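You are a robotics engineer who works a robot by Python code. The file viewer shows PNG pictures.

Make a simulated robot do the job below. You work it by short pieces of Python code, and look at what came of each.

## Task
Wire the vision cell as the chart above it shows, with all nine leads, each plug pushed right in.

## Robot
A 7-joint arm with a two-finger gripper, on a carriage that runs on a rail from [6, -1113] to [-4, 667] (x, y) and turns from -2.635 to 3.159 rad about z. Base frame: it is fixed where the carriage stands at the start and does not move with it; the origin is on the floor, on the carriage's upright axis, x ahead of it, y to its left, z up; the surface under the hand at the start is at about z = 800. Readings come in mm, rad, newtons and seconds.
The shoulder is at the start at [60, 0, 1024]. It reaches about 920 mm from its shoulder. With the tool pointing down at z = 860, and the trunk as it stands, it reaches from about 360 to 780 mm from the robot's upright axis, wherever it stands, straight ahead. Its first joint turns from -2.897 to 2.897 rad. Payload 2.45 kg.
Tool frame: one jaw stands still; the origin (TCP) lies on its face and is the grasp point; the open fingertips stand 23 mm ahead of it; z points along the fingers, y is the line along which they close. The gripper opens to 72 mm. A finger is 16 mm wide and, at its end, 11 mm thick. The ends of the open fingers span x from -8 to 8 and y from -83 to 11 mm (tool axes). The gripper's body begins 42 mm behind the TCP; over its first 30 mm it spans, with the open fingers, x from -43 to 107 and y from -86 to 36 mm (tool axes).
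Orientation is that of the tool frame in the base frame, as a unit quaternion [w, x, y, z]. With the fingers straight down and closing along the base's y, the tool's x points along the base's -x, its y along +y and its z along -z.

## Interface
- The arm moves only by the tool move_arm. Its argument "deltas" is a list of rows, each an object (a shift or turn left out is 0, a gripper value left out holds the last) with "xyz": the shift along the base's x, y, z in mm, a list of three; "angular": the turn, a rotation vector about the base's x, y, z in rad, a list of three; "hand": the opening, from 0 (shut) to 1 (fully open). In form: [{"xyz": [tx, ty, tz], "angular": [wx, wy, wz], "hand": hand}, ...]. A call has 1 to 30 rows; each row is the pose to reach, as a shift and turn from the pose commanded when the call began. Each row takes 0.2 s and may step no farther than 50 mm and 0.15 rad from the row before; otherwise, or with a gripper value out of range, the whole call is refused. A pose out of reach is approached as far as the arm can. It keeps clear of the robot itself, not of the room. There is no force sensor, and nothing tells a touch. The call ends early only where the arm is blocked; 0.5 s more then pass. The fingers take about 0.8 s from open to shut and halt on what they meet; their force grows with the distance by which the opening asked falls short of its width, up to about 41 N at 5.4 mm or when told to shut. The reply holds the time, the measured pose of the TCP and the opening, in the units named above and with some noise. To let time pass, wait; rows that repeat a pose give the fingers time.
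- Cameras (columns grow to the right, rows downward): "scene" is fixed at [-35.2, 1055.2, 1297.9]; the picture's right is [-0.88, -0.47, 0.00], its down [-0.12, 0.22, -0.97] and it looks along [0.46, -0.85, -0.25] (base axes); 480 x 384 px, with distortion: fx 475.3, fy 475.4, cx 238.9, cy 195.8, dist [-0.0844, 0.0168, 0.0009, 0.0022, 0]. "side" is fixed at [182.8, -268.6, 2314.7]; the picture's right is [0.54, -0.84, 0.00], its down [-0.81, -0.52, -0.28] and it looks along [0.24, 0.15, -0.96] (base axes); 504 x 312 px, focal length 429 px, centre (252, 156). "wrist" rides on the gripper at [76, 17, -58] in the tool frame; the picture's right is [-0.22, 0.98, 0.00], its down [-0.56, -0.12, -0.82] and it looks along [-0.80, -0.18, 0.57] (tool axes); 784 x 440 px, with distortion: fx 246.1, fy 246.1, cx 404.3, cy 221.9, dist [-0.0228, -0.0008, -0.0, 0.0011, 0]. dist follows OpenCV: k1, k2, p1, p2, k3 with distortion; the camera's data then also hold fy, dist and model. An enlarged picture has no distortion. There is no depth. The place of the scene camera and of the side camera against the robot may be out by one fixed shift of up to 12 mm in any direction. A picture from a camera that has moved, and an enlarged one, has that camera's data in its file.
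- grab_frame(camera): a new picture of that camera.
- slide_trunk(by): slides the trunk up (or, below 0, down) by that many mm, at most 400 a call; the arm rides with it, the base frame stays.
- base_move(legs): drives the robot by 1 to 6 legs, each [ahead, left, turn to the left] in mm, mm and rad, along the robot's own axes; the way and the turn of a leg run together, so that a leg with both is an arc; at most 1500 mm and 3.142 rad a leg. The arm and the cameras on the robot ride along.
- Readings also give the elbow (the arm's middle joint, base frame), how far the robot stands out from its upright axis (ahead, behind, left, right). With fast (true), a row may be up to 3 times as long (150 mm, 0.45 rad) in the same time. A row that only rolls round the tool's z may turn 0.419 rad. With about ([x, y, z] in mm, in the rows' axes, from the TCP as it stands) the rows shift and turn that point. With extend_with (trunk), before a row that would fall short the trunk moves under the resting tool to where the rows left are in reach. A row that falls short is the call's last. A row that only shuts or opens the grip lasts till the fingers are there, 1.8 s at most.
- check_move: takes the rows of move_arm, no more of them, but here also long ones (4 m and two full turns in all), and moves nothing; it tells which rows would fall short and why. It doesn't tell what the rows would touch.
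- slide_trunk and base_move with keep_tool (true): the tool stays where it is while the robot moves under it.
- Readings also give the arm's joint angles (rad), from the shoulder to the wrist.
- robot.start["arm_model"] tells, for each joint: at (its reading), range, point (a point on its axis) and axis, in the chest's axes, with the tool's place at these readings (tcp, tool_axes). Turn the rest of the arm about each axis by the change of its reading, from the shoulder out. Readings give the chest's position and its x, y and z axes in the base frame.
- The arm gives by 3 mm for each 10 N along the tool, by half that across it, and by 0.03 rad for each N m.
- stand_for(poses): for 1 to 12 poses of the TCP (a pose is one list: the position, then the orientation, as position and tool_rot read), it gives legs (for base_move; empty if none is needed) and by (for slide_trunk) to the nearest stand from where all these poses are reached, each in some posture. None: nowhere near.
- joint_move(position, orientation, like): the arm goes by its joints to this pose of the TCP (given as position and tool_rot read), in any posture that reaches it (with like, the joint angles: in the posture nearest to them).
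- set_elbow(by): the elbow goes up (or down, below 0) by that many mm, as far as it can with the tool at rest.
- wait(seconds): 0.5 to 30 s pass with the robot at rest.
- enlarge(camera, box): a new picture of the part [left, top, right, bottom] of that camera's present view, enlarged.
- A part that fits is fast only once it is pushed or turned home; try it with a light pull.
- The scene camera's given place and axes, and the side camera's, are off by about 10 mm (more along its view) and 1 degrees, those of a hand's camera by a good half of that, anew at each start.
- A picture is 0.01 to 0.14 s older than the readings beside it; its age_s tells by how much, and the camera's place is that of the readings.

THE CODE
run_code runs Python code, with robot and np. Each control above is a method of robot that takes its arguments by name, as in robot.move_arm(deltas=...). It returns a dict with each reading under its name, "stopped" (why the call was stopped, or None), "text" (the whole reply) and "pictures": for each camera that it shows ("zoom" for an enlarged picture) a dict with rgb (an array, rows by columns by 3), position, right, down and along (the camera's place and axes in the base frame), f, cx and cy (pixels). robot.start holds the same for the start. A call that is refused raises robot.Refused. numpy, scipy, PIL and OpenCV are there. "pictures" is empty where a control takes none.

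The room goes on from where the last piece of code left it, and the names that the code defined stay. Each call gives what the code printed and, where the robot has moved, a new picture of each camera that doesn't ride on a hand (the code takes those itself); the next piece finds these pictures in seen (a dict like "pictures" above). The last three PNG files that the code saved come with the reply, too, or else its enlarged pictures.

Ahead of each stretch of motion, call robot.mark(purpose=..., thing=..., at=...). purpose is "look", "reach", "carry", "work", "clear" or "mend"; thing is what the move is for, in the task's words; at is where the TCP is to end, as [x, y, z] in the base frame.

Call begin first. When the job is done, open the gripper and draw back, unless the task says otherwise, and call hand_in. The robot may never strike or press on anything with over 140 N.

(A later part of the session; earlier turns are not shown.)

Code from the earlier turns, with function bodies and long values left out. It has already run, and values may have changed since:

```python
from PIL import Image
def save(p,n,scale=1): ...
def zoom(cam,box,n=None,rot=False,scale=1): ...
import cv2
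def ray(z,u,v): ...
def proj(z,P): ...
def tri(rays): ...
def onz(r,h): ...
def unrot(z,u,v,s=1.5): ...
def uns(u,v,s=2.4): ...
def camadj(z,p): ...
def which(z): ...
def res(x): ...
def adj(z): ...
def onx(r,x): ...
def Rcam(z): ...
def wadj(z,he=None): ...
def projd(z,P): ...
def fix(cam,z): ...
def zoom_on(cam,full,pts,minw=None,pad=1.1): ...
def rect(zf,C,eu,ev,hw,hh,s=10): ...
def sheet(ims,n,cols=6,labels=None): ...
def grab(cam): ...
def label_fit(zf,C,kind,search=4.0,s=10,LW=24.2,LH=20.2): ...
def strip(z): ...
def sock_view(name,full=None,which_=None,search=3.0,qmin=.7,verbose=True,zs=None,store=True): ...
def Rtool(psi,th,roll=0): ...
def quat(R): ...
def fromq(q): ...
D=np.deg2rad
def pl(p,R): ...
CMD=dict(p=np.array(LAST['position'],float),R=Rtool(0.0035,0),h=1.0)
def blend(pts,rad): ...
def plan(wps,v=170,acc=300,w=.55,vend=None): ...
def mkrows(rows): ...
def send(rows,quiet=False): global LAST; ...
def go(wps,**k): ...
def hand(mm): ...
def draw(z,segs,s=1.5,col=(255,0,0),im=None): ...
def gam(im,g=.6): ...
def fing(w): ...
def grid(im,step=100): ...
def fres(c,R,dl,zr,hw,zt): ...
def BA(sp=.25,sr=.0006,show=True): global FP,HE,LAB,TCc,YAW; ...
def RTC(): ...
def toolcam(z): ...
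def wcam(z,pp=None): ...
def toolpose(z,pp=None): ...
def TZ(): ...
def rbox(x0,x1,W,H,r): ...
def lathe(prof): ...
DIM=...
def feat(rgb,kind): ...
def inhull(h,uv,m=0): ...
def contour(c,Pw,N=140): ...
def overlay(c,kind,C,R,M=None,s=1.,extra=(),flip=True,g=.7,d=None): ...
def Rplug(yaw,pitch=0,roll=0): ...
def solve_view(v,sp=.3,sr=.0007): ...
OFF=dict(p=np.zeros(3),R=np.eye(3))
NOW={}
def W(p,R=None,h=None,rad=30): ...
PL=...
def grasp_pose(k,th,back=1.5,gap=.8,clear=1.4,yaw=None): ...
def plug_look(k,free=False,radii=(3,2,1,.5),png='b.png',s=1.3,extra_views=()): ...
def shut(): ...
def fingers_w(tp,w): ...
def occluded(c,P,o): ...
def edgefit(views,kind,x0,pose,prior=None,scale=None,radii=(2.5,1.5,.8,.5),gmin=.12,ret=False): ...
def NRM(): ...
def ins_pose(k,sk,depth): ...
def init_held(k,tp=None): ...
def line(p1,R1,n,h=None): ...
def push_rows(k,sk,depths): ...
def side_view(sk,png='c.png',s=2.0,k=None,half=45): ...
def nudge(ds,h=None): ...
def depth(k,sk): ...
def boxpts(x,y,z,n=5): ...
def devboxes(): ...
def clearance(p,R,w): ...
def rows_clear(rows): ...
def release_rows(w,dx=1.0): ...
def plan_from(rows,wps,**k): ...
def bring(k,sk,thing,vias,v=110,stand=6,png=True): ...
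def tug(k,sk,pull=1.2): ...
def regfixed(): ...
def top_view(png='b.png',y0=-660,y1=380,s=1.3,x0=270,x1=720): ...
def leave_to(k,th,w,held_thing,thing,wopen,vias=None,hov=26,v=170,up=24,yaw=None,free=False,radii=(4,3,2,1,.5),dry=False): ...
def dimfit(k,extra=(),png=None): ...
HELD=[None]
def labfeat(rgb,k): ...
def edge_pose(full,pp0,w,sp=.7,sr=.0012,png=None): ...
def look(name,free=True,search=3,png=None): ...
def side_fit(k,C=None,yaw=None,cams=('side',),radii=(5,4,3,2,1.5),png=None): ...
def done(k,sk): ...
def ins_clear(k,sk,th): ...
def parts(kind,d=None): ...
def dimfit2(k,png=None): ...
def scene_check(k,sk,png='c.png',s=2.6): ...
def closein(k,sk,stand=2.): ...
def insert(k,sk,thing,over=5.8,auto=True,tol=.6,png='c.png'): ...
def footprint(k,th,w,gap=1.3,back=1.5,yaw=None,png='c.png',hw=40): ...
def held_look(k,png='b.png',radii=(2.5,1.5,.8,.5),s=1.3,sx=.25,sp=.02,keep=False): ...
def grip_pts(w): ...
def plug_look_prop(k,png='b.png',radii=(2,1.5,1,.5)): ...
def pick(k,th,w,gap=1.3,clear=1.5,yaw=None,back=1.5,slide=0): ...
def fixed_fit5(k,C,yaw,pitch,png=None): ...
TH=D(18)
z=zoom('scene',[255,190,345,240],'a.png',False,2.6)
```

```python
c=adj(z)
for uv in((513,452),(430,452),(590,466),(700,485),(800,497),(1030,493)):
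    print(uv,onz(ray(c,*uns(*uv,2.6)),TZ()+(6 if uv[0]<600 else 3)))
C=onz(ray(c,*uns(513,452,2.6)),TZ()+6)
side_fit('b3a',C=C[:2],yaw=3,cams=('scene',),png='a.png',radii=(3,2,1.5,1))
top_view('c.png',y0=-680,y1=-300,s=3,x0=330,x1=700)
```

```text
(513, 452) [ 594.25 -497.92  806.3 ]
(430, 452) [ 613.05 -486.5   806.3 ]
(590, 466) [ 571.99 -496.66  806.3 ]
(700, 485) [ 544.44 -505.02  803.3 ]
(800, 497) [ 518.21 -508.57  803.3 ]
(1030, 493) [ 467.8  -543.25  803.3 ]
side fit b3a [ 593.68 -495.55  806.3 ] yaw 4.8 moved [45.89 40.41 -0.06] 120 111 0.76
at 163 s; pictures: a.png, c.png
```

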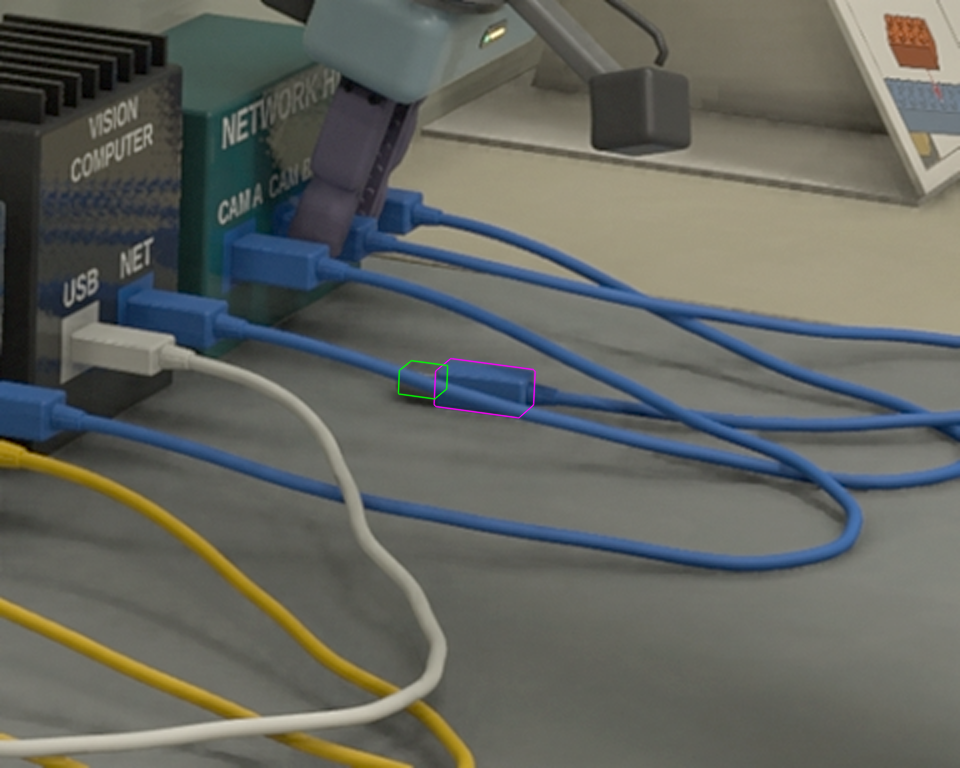

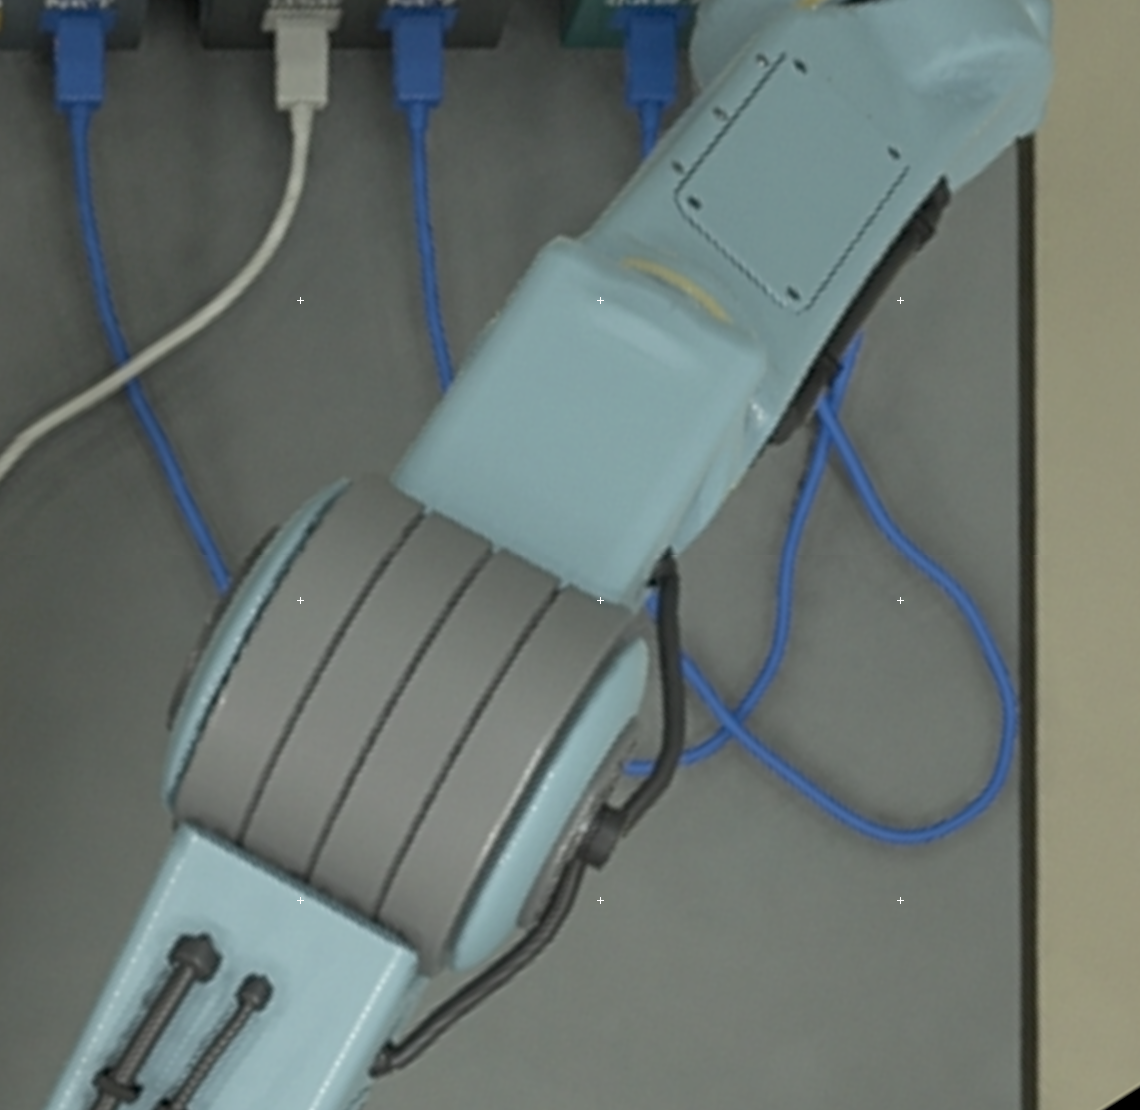

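```python
done('b3b','CB');PL['b3a']['yaw']=D(7)
p,R=grasp_pose('b3a',TH,gap=1.3);hv=p+[-2,20,34]
rel=release_rows(19);p1=rel[-1][0]+[-9,0,26]
rows=plan_from(rel,[(p1,None,None,14),W(hv+[14,-18,14],R,hand(21),22),W(hv,R,hand(21))],v=130,acc=220);print(len(rows),rows_clear(rows))
robot.mark(purpose='clear',thing='blue plug in NETWORK HUB: CAM B',at=list(map(float,p1+OFF['p'])));send(rows[:2],quiet=True)
robot.mark(purpose='reach',thing='other plug of the blue lead, for LEFT CAMERA: NET',at=list(map(float,p)));send(rows[2:])
look('hover b3a',png='a.png');plug_look('b3a',radii=(6,4,3,2,1,.5))
z=zoom('scene',[255,190,335,235],'c.png',False,2.6)
```

```text
10 [ 6.13 63.68]
t 166.1 cmd [ 583.96 -468.92  859.64] err [-1.36  2.42  1.06] mrad [ 2.18 -0.28  2.45] w 20.8 stopped None
hover b3a: [VN:18 CA:21 VU:36 CB:4 HOST:32 RN:35 RT:24 LN:56 LT:42 inl 268/268 rms 0.07] pp [ 0.81  0.77 -0.27  1.32 -0.    1.14] vs whole [ 0.93  0.57 -0.47] | tool [ 582.77 -467.53  860.64] off [-1.19  1.39  0.99] [ 1.81 -0.59  2.22]
b3a C [ 594.34 -497.26  806.27] moved [ 0.66 -1.71 -0.02] ypr [7.5  0.12 0.44] n 109 99 rms 0.66
at 166 s; pictures: scene, side, a.png, b.png, c.png
```

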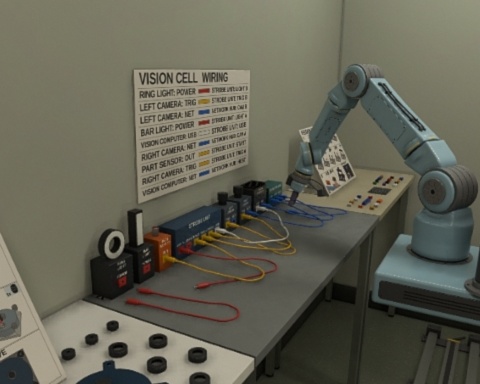

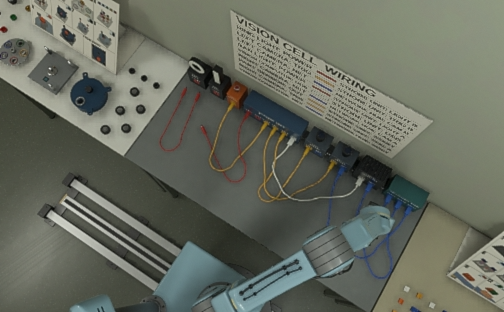

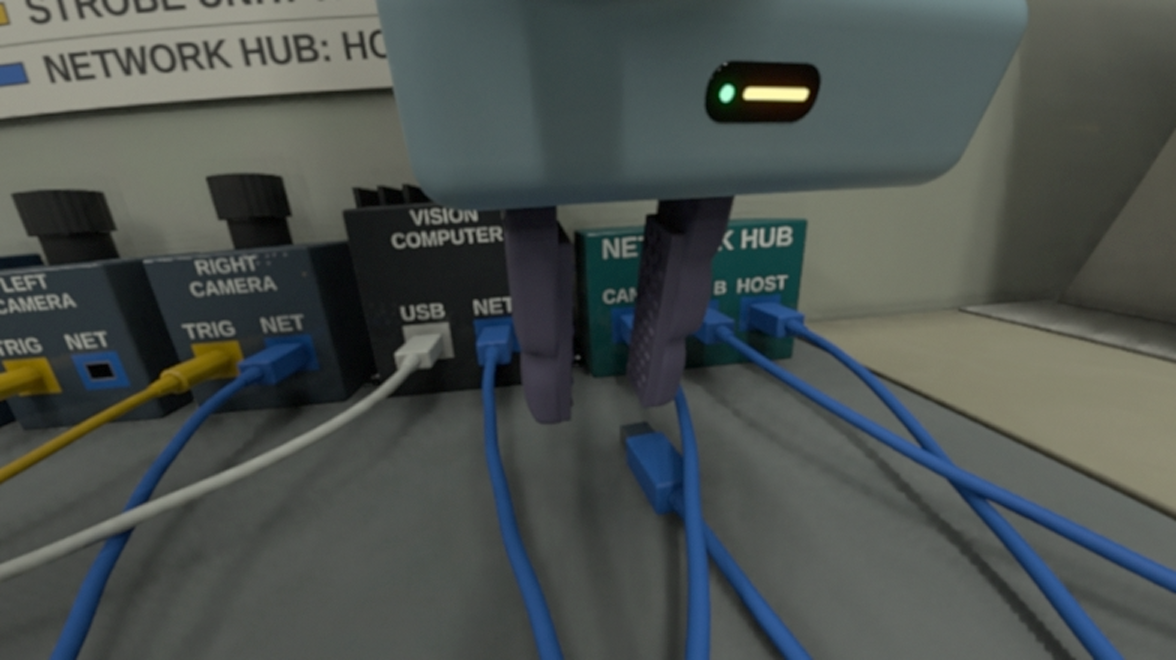

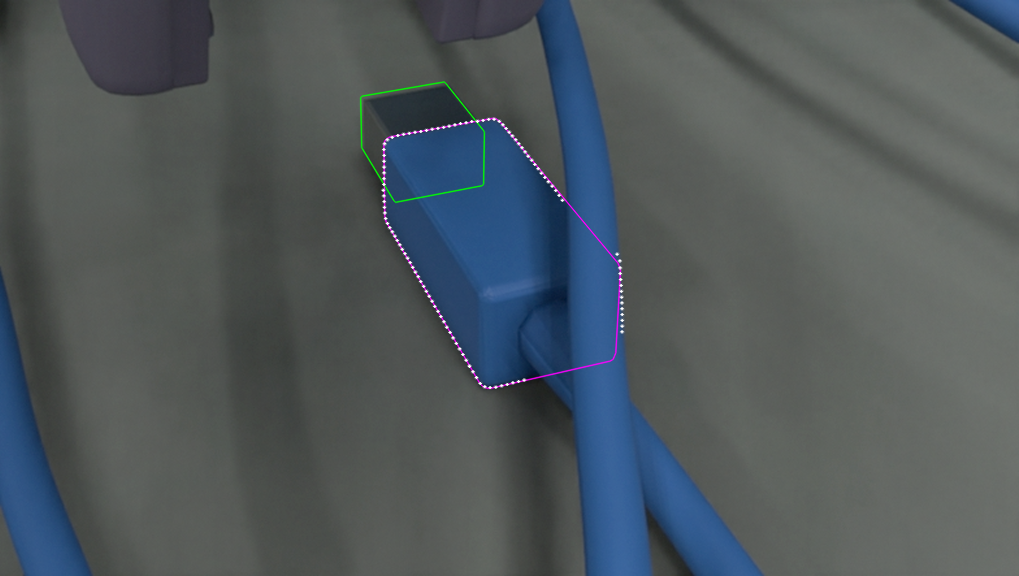

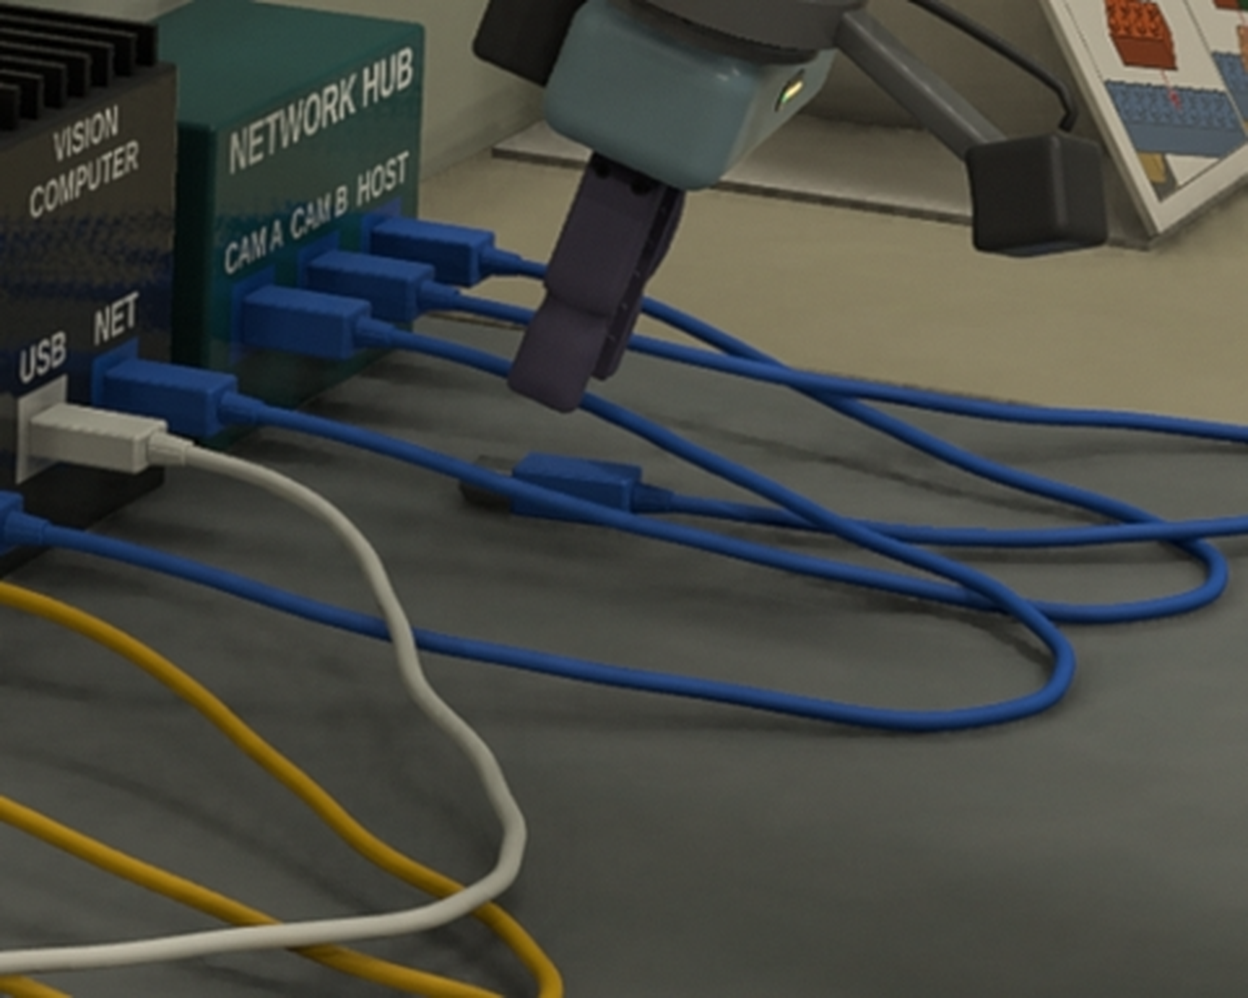

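```python
f=grab('wrist');Image.fromarray(np.ascontiguousarray(cv2.resize(gam(f['rgb'],.7),None,fx=1.6,fy=1.6,interpolation=cv2.INTER_CUBIC)[::-1,::-1])).save('a.png')
footprint('b3a',TH,21,png='c.png') if TH>1 else footprint('b3a',TH,21,png='c.png')
print(TH)
```

```text
0.3141592653589793
at 166 s; pictures: a.png, c.png
```

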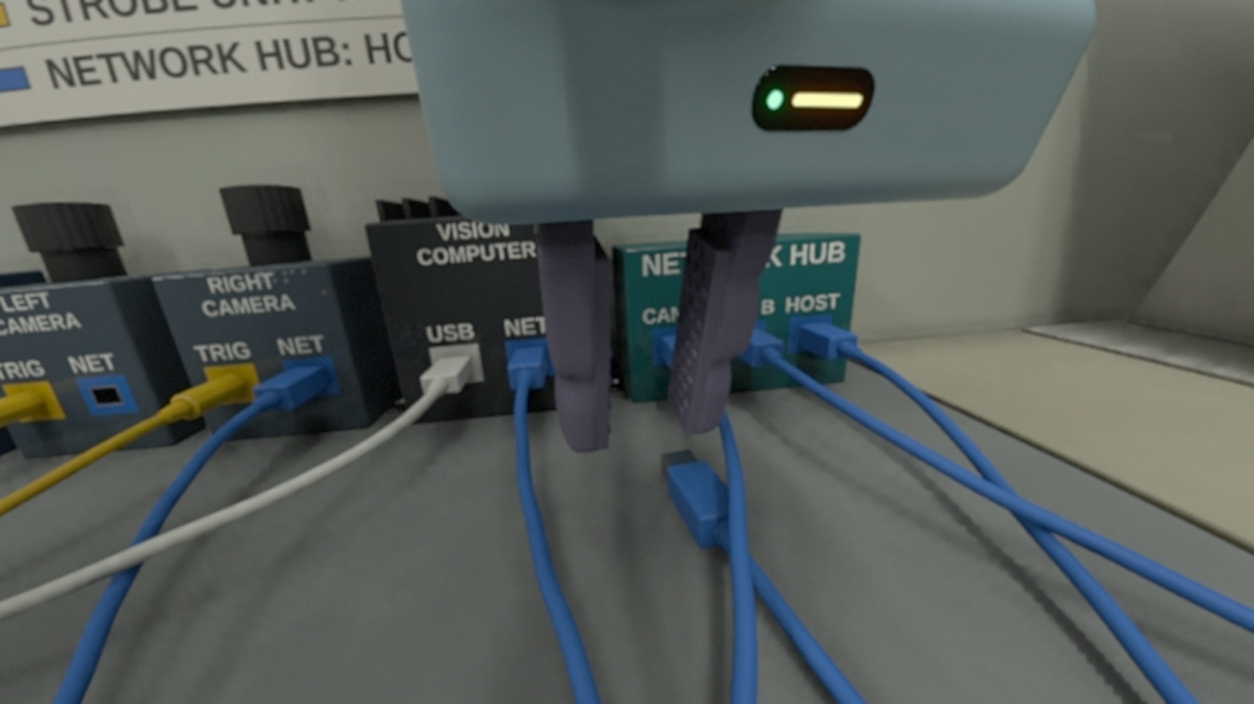

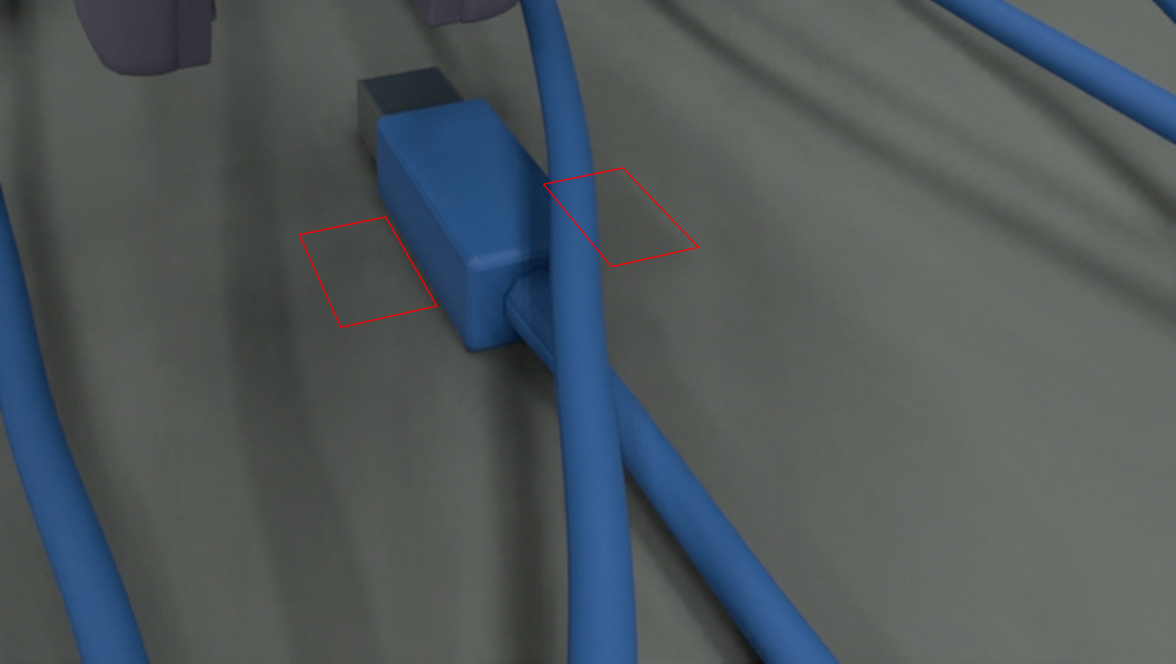

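```python
print(DIM['b'])
p,R=grasp_pose('b3a',TH,gap=1.3,clear=1.3)
print(p,(p+R@[8,0,23])[2]-TZ())
robot.mark(purpose='reach',thing='blue lead, plug for LEFT CAMERA NET',at=list(map(float,p)))
yv=R[:,1]
rows=plan([W(p+yv*24.5+[0,0,26],R,hand(21),4),W(p+yv*24+[0,0,12.4],R,hand(21),4),W(p+[0,0,12.4],R,hand(21))],v=45,acc=110)
print(len(rows),rows_clear(rows))
send(rows)
look('over b3a',png='a.png',free=False)
z=zoom_on('wrist',NOW['full'],PL['b3a']['C']+np.array([[a,b,c] for a in(-40,40) for b in(-35,30) for c in (0,25)]),pad=1.)
Image.fromarray(np.ascontiguousarray(cv2.resize(gam(z['rgb'],.7),None,fx=1.5,fy=1.5,interpolation=cv2.INTER_CUBIC)[::-1,::-1])).save('c.png')
plug_look('b3a')
```

```text
{'L': 27.9, 'W': 14.9, 'H': 12.0, 'Ln': 12.0, 'Wn': 11.7, 'Hn': 7.8, 'r': 1.0}
[ 585.38 -489.62  825.94] 1.2999999999999545
8 [67.03 50.8 ]
t 168.0 cmd [ 586.56 -491.01  837.35] err [-1.16  1.81 -0.65] mrad [-1.02  3.51  2.62] w 20.4 stopped None
over b3a: [CA:15 VN:34 VU:34 HOST:13 RN:34 RT:21 LN:34 inl 185/185 rms 0.07] pp [-0.21  0.02  0.97  0.97 -0.52  0.22] vs whole [-0.21  0.02  0.97] | tool [ 585.47 -490.21  837.38] off [-1.09  0.8   0.03] [-1.18  3.54  2.58]
b3a C [ 594.31 -497.12  806.35] moved [-0.03  0.14  0.08] ypr [ 7.48 -0.39  0.25] n 94 94 rms 0.39
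at 168 s; pictures: scene, side, a.png, c.png, b.png
```

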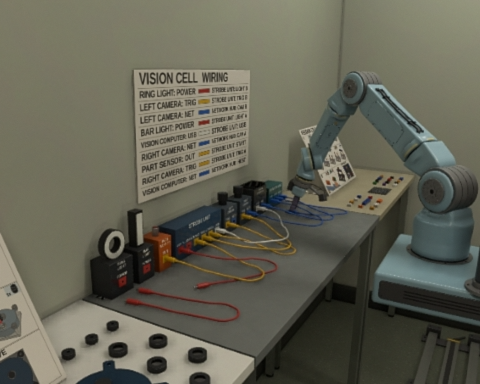

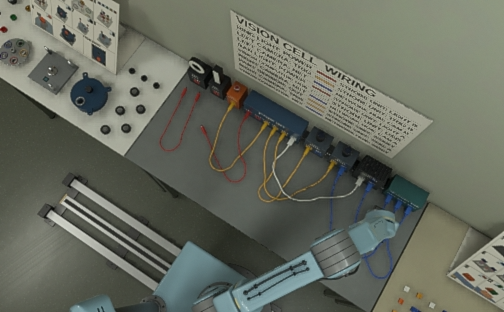

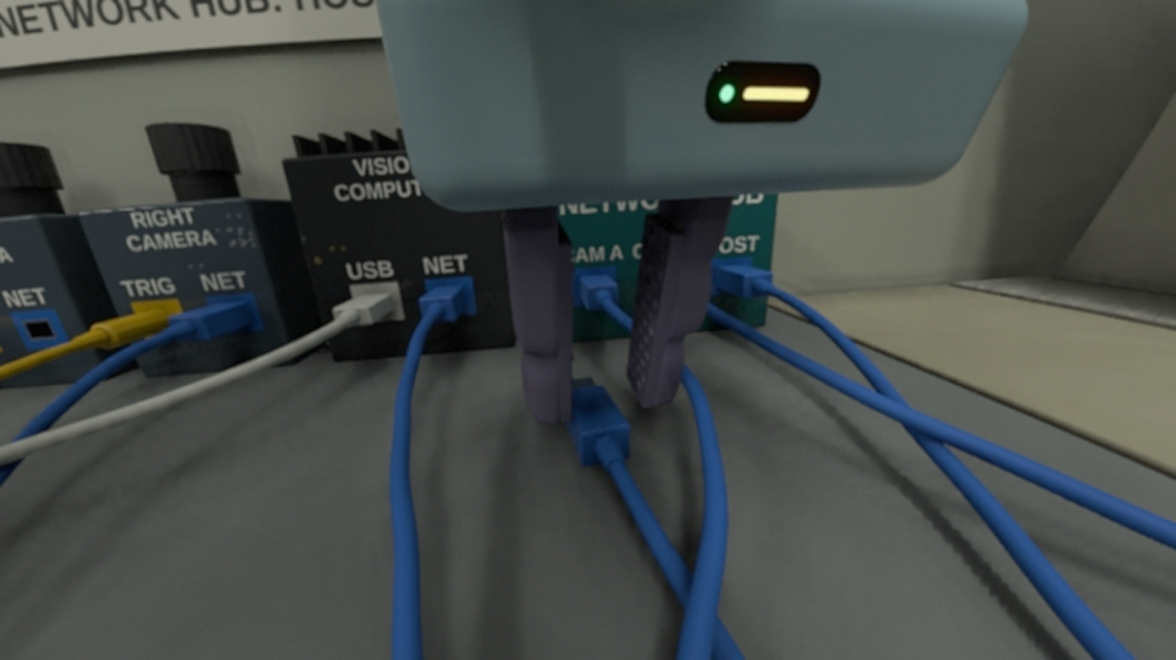

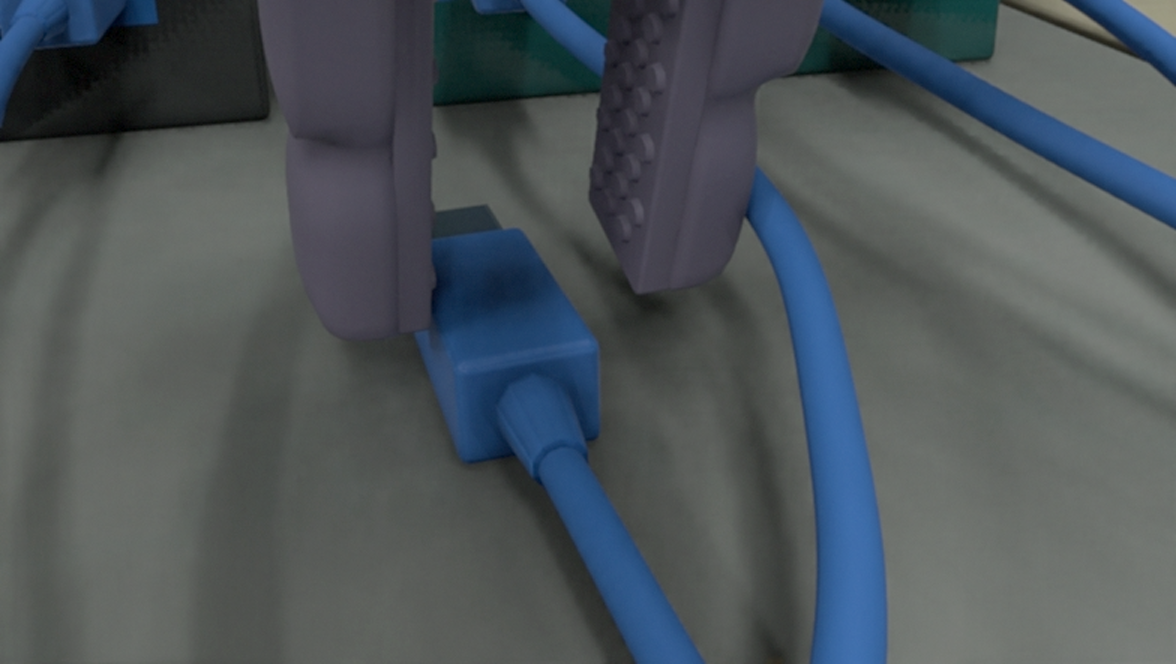

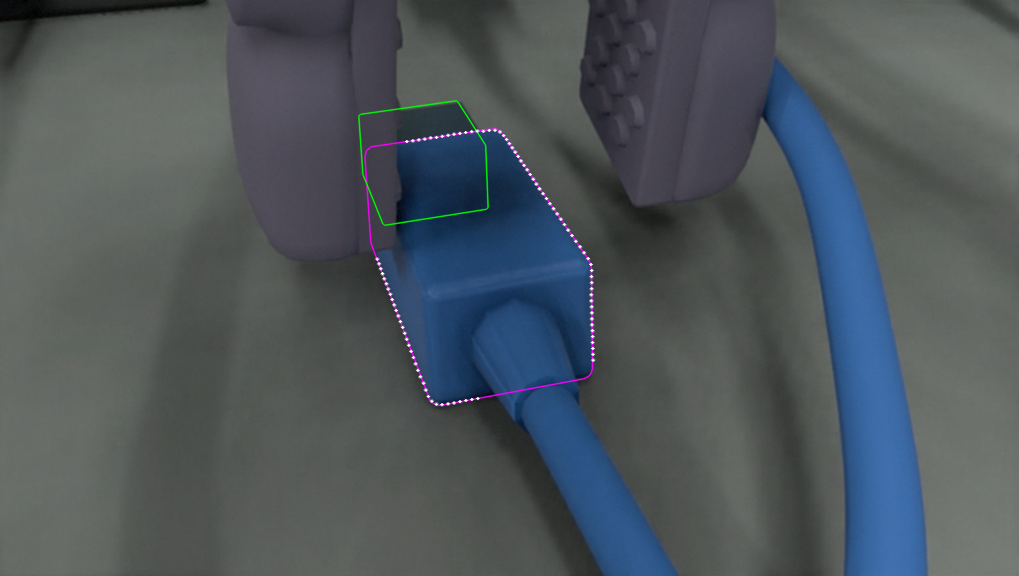

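```python
OFF['p']=np.array([-1.1,.9,.3]);OFF['R']=NOW['R']@CMD['R'].T
k='b3a'
p,R=grasp_pose(k,TH,gap=1.3,clear=1.4)
rows=plan([W(p,R,hand(21))],v=50,acc=120);rows.append((rows[-1][0],rows[-1][1],0.));print(len(rows),rows_clear(rows))
send(rows);HELD[0]=None
look('grip '+k,free=False,png='a.png');init_held(k);PL[k]['kept']=False;HELD[0]=k;print('g0',PL[k]['g0'],'tips over table %.1f'%((NOW['p']+NOW['R']@[8,0,23])[2]-TZ()))
held_look(k,png='c.png',keep=True)
top_view('b.png',-680,-100,1.8,300,720)
```

```text
5 [66.31 38.5 ]
t 169.8 cmd [ 586.44 -490.37  825.74] err [-0.34  1.67  1.16] mrad [-1.32  1.57  1.75] w 13.6 stopped None
grip b3a: [CA:10 VN:34 VU:31 HOST:24 RN:36 RT:20 LN:30 inl 185/185 rms 0.07] pp [ 0.34  0.52 -0.01 -1.14 -0.02  0.51] vs whole [ 0.34  0.52 -0.01] | tool [ 585.18 -489.    825.91] off [-1.26  1.37  0.17] [-0.74 -0.62  3.51]
g0 [-1.46 -6.8  21.08] tips over table 1.3
b3a held g [-1.8  -6.78 20.8 ] shift [0.23 0.02 0.38] deg [ 0.25  0.18 -0.09] n 68 65 rms 0.88 | ypr [ 7.79 -0.21 -0.09] tip [ 619.93 -491.13  806.63]
at 170 s; pictures: scene, side, a.png, c.png, b.png
```

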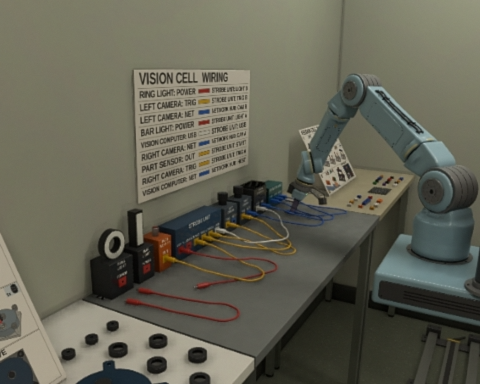

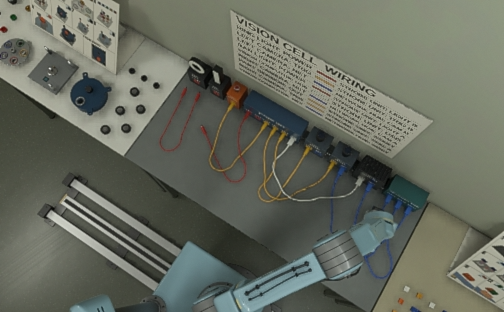

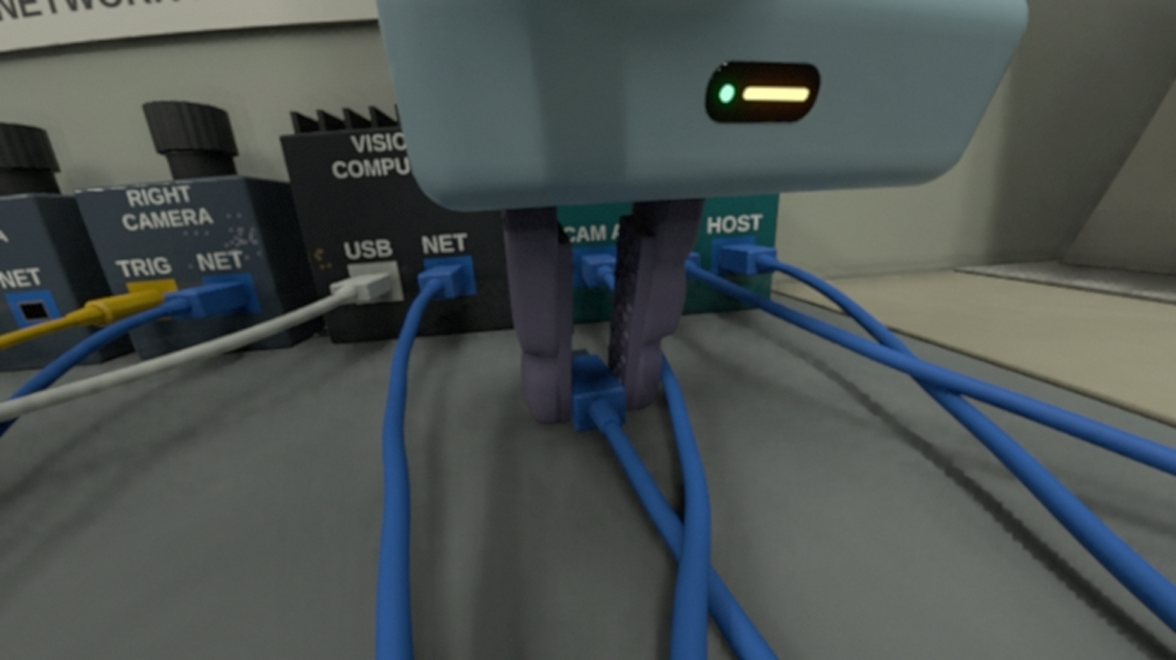

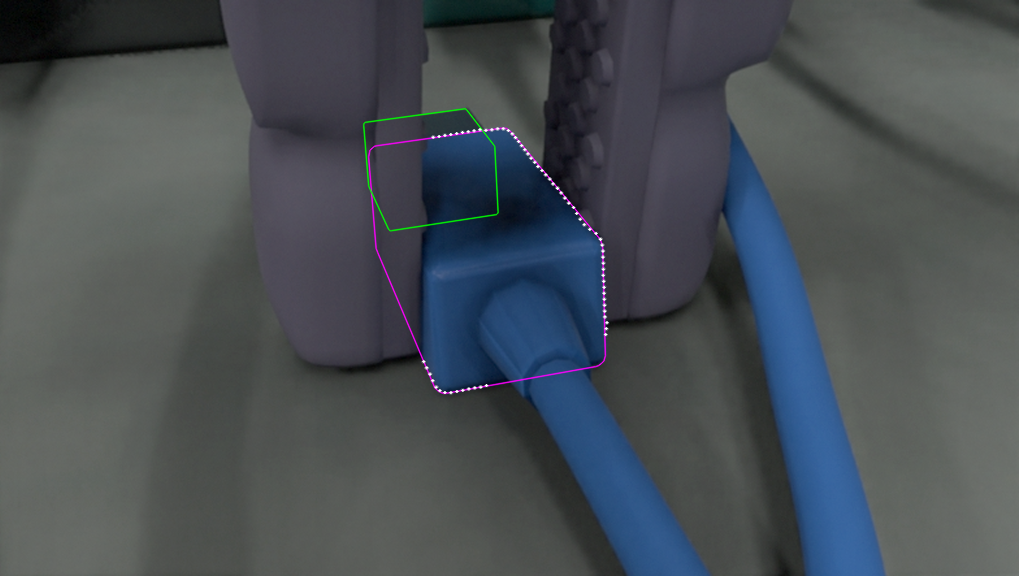

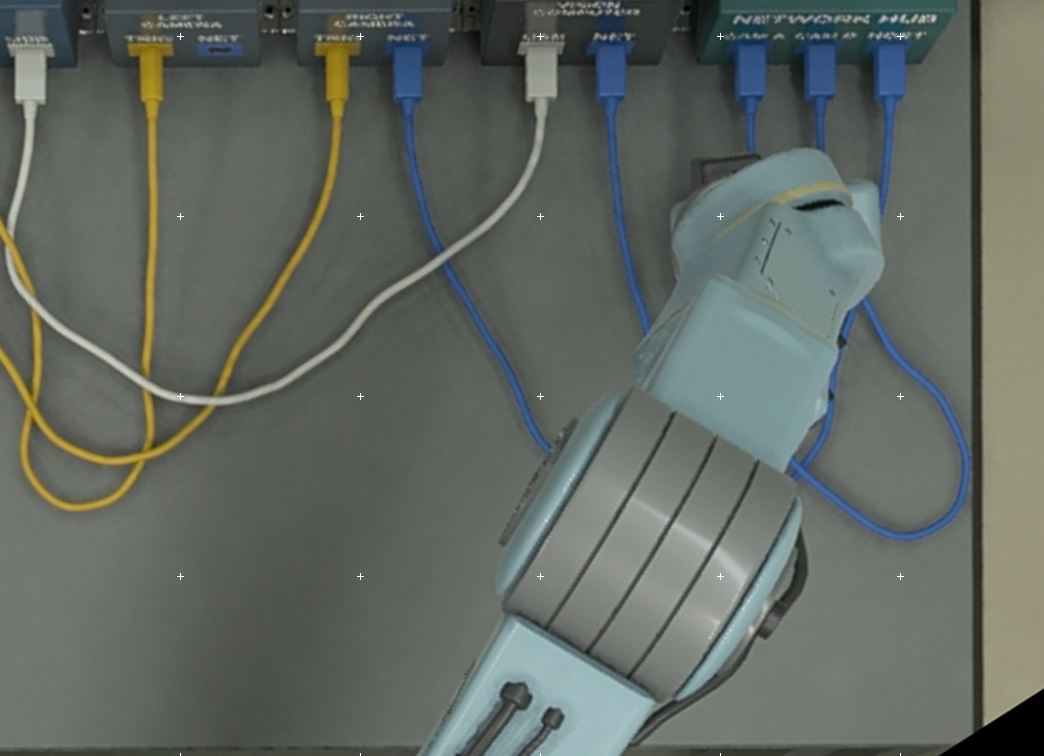

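```python
f=grab('side');z=zoom_on('side',f,np.array([[x,y,803] for x in(410,600) for y in(-650,-480)]),pad=1.0)
Image.fromarray(cv2.resize(gam(z['rgb'],.7),None,fx=2,fy=2,interpolation=cv2.INTER_CUBIC)).save('a.png')
f=grab('scene');z=zoom_on('scene',f,np.array([[x,y,zz] for x in(400,660) for y in(-650,-330) for zz in (800,840)]),pad=1.0)
Image.fromarray(cv2.resize(gam(z['rgb'],.7),None,fx=2.4,fy=2.4,interpolation=cv2.INTER_CUBIC)).save('b.png')
print(ins_pose('b3a','LN',-5))
```

```text
(array([ 644.56, -215.78,  851.47]), array([[-0.95, -0.  ,  0.32],
       [ 0.  ,  1.  ,  0.  ],
       [-0.32,  0.  , -0.95]]))
at 170 s; pictures: a.png, b.png
```

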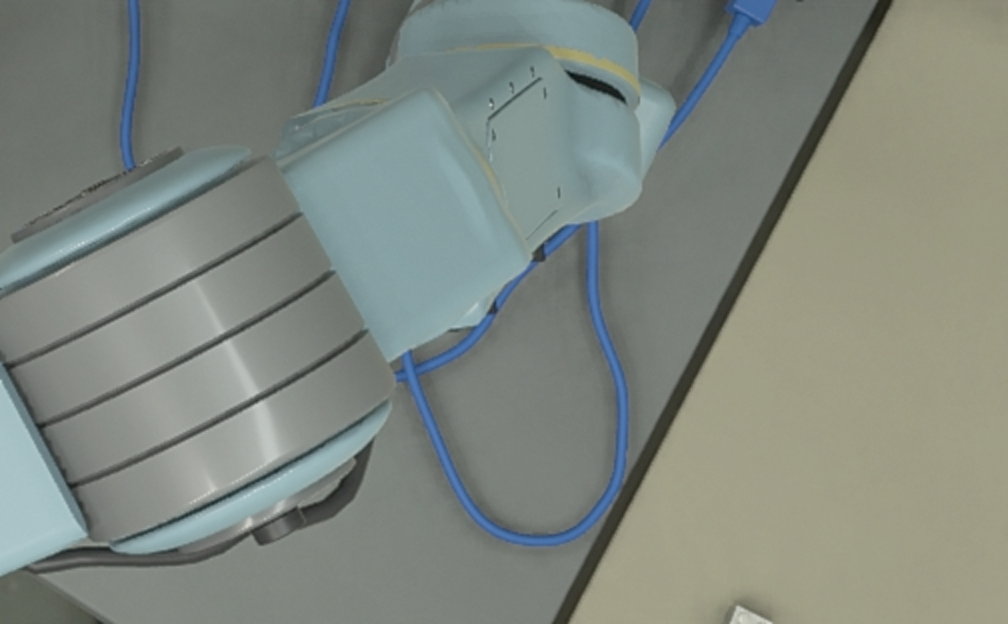

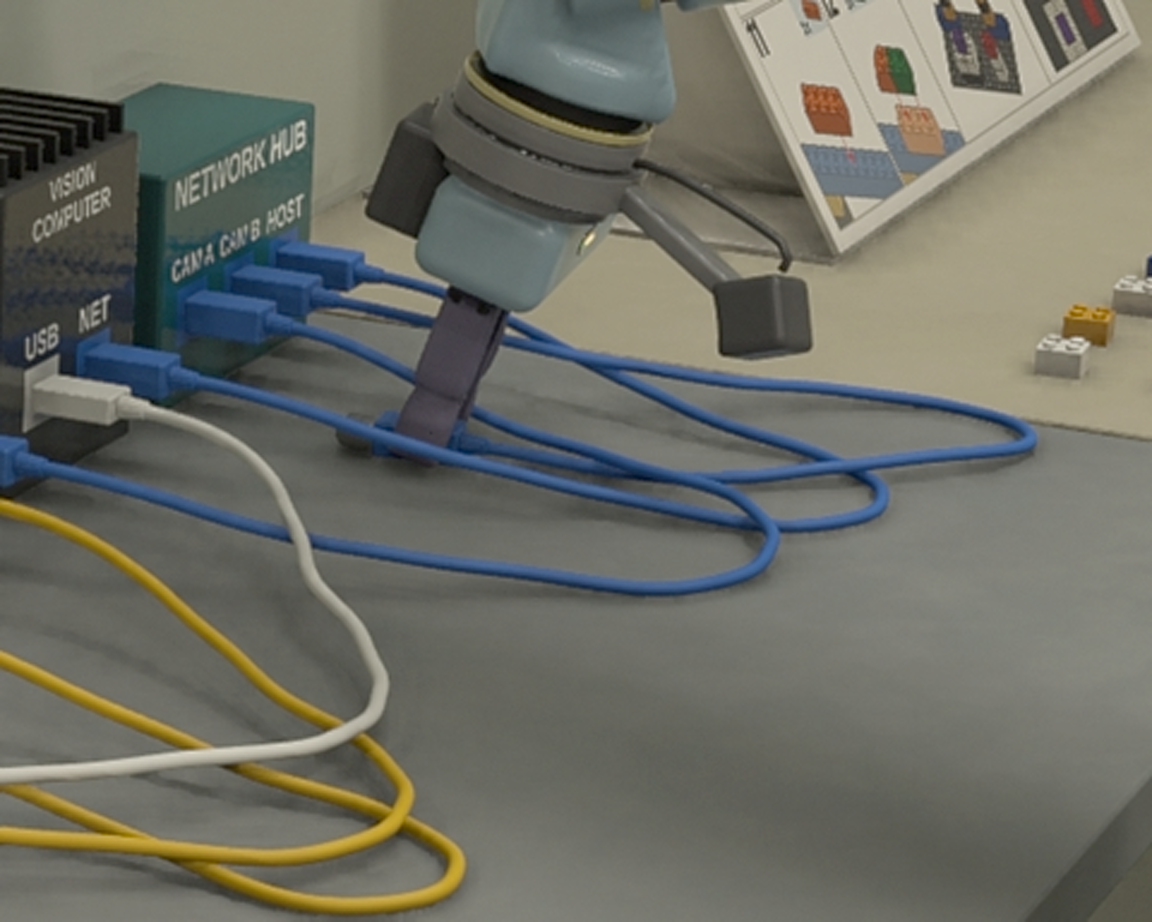

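```python
bring('b3a','LN','blue lead, plug for LEFT CAMERA NET',lambda p,R:[(CMD['p']+[0,4,52],None,None,25),W([596,-400,886],None,None,40),W([612,-270,884],R,None,40),W(p+[-14,0,22],R,None,14)],v=115,stand=5.5)
scene_check('b3a','LN')
```

```text
19 clear [23.49 41.77]
t 173.9 cmd [ 645.16 -216.68  851.17] err [-0.56  2.58 -1.07] mrad [-1.09  4.06  4.53] w 13.6 stopped None
pre LN: [LT:41 LN:10 SUSB:36 RT:38 TB:28 RN:26 TA:16 VU:34 VN:22 inl 251/251 rms 0.11] pp [ 0.16 -0.75 -0.52 -0.01  0.14  0.02] vs whole [ 0.16 -0.75 -0.52] | tool [ 644.79 -215.97  850.98] off [-0.37  0.71 -0.18] [-1.59  3.84  4.27]
b3a held g [-1.7  -6.77 20.67] shift [-0.02  0.03  0.18] deg [ 0.06  0.13 -0.24] n 65 63 rms 0.84 | ypr [ 0.18  0.06 -0.18] tip [ 678.9  -222.62  831.93]
tip - socket [-4.9  -0.24 -0.37]
scene shift [] px/mm 1.83
at 174 s; pictures: scene, side, a.png, b.png, c.png
```

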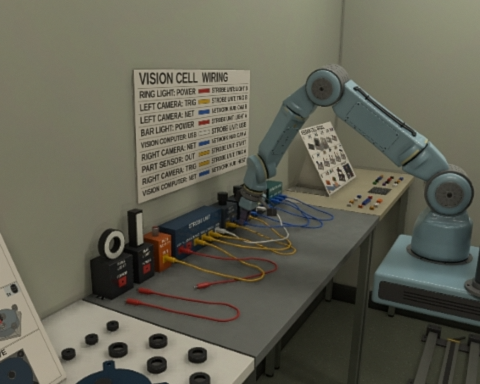

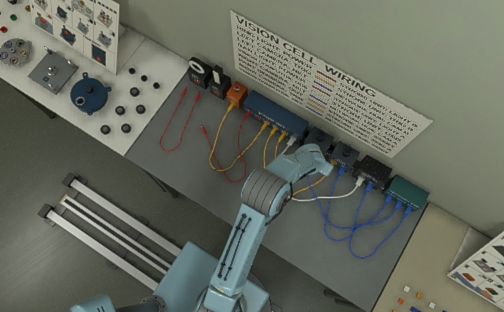

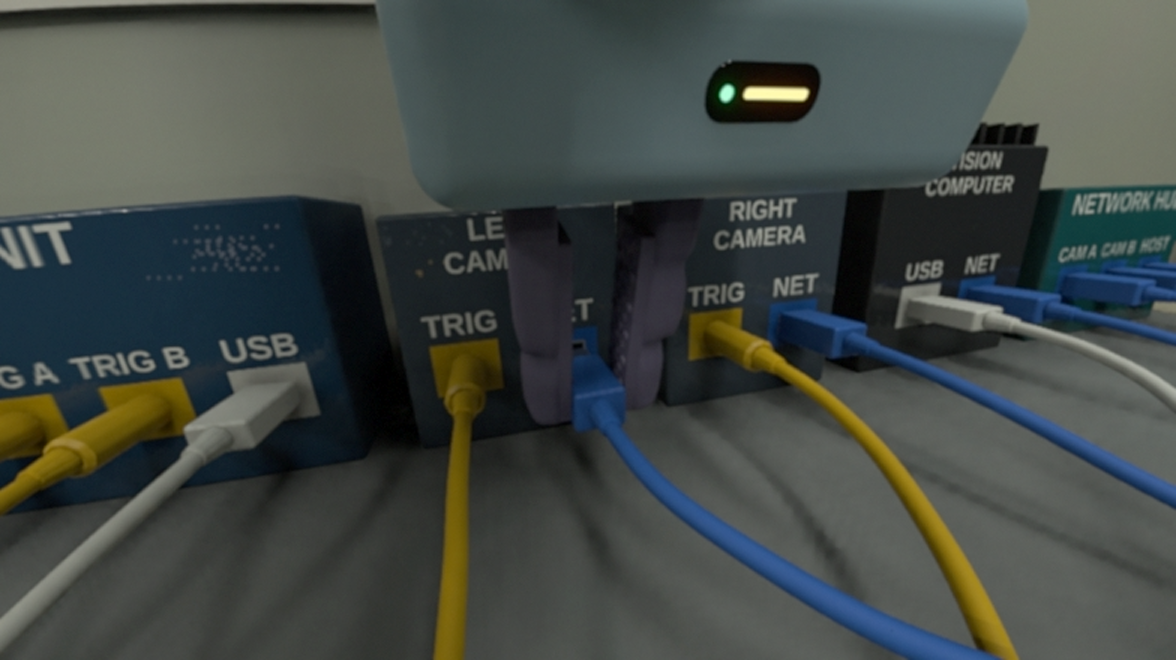

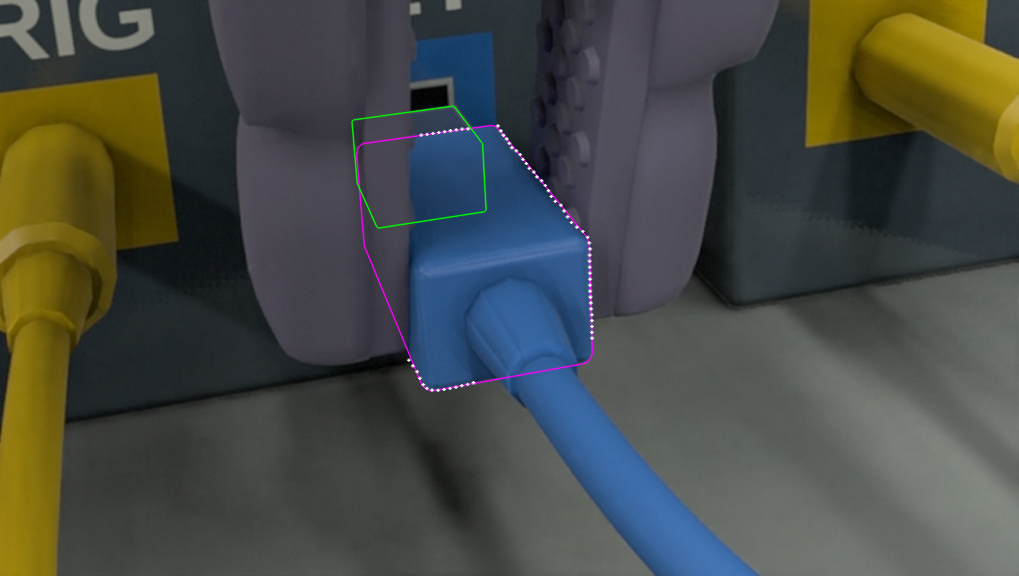

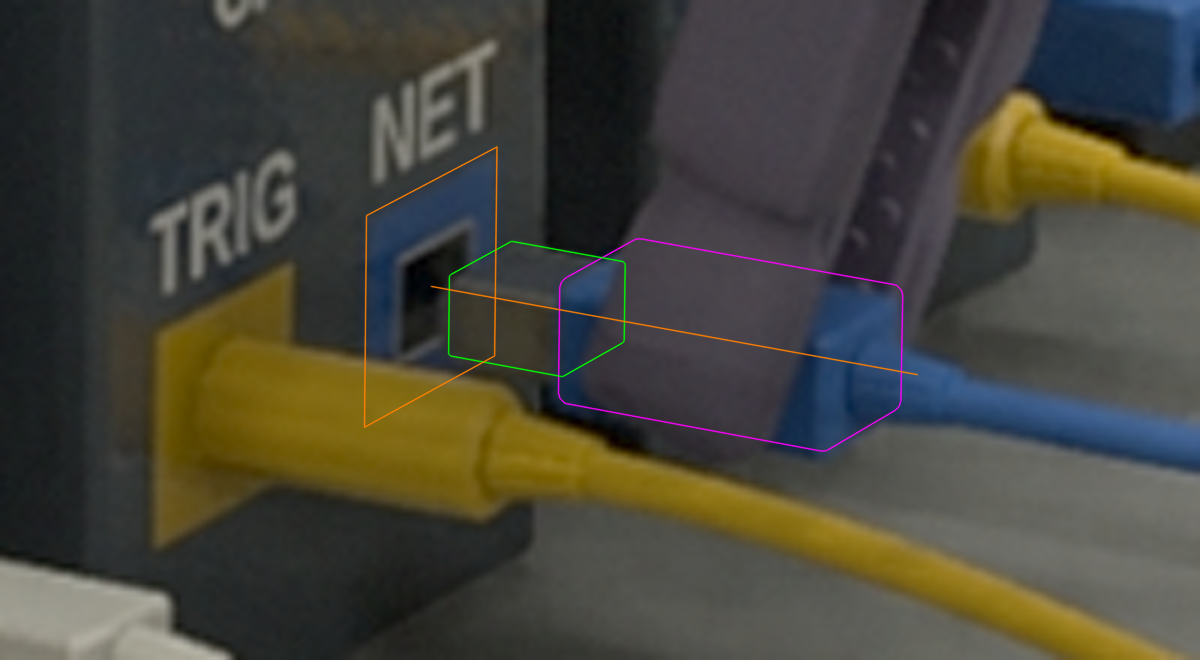

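```python
insert('b3a','LN','blue lead, plug for LEFT CAMERA NET',over=5.8)
top_view('b.png',-660,380,1.25,300,720)
```

```text
t 175.7 cmd [ 668.12 -216.47  851.59] err [-6.12  1.77 -0.89] mrad [ 2.41 11.16 -0.12] w 13.6 stopped None
in LN: [LT:33 LN:5 SUSB:36 RT:36 TB:27 RN:26 VU:34 VN:23 CA:26 inl 246/246 rms 0.12] pp [-0.83  0.44  0.38 -1.34 -0.1  -0.19] vs whole [-0.83  0.44  0.38] | tool [ 661.39 -215.78  851.69] off [-6.73  0.69  0.1 ] [ 2.59 11.16 -0.  ]
depth 11.54 lat -0.12 up -0.23 give [-6.36 -0.02  0.28]
NOT PULLED
at 176 s; pictures: scene, side, c.png, b.png
```

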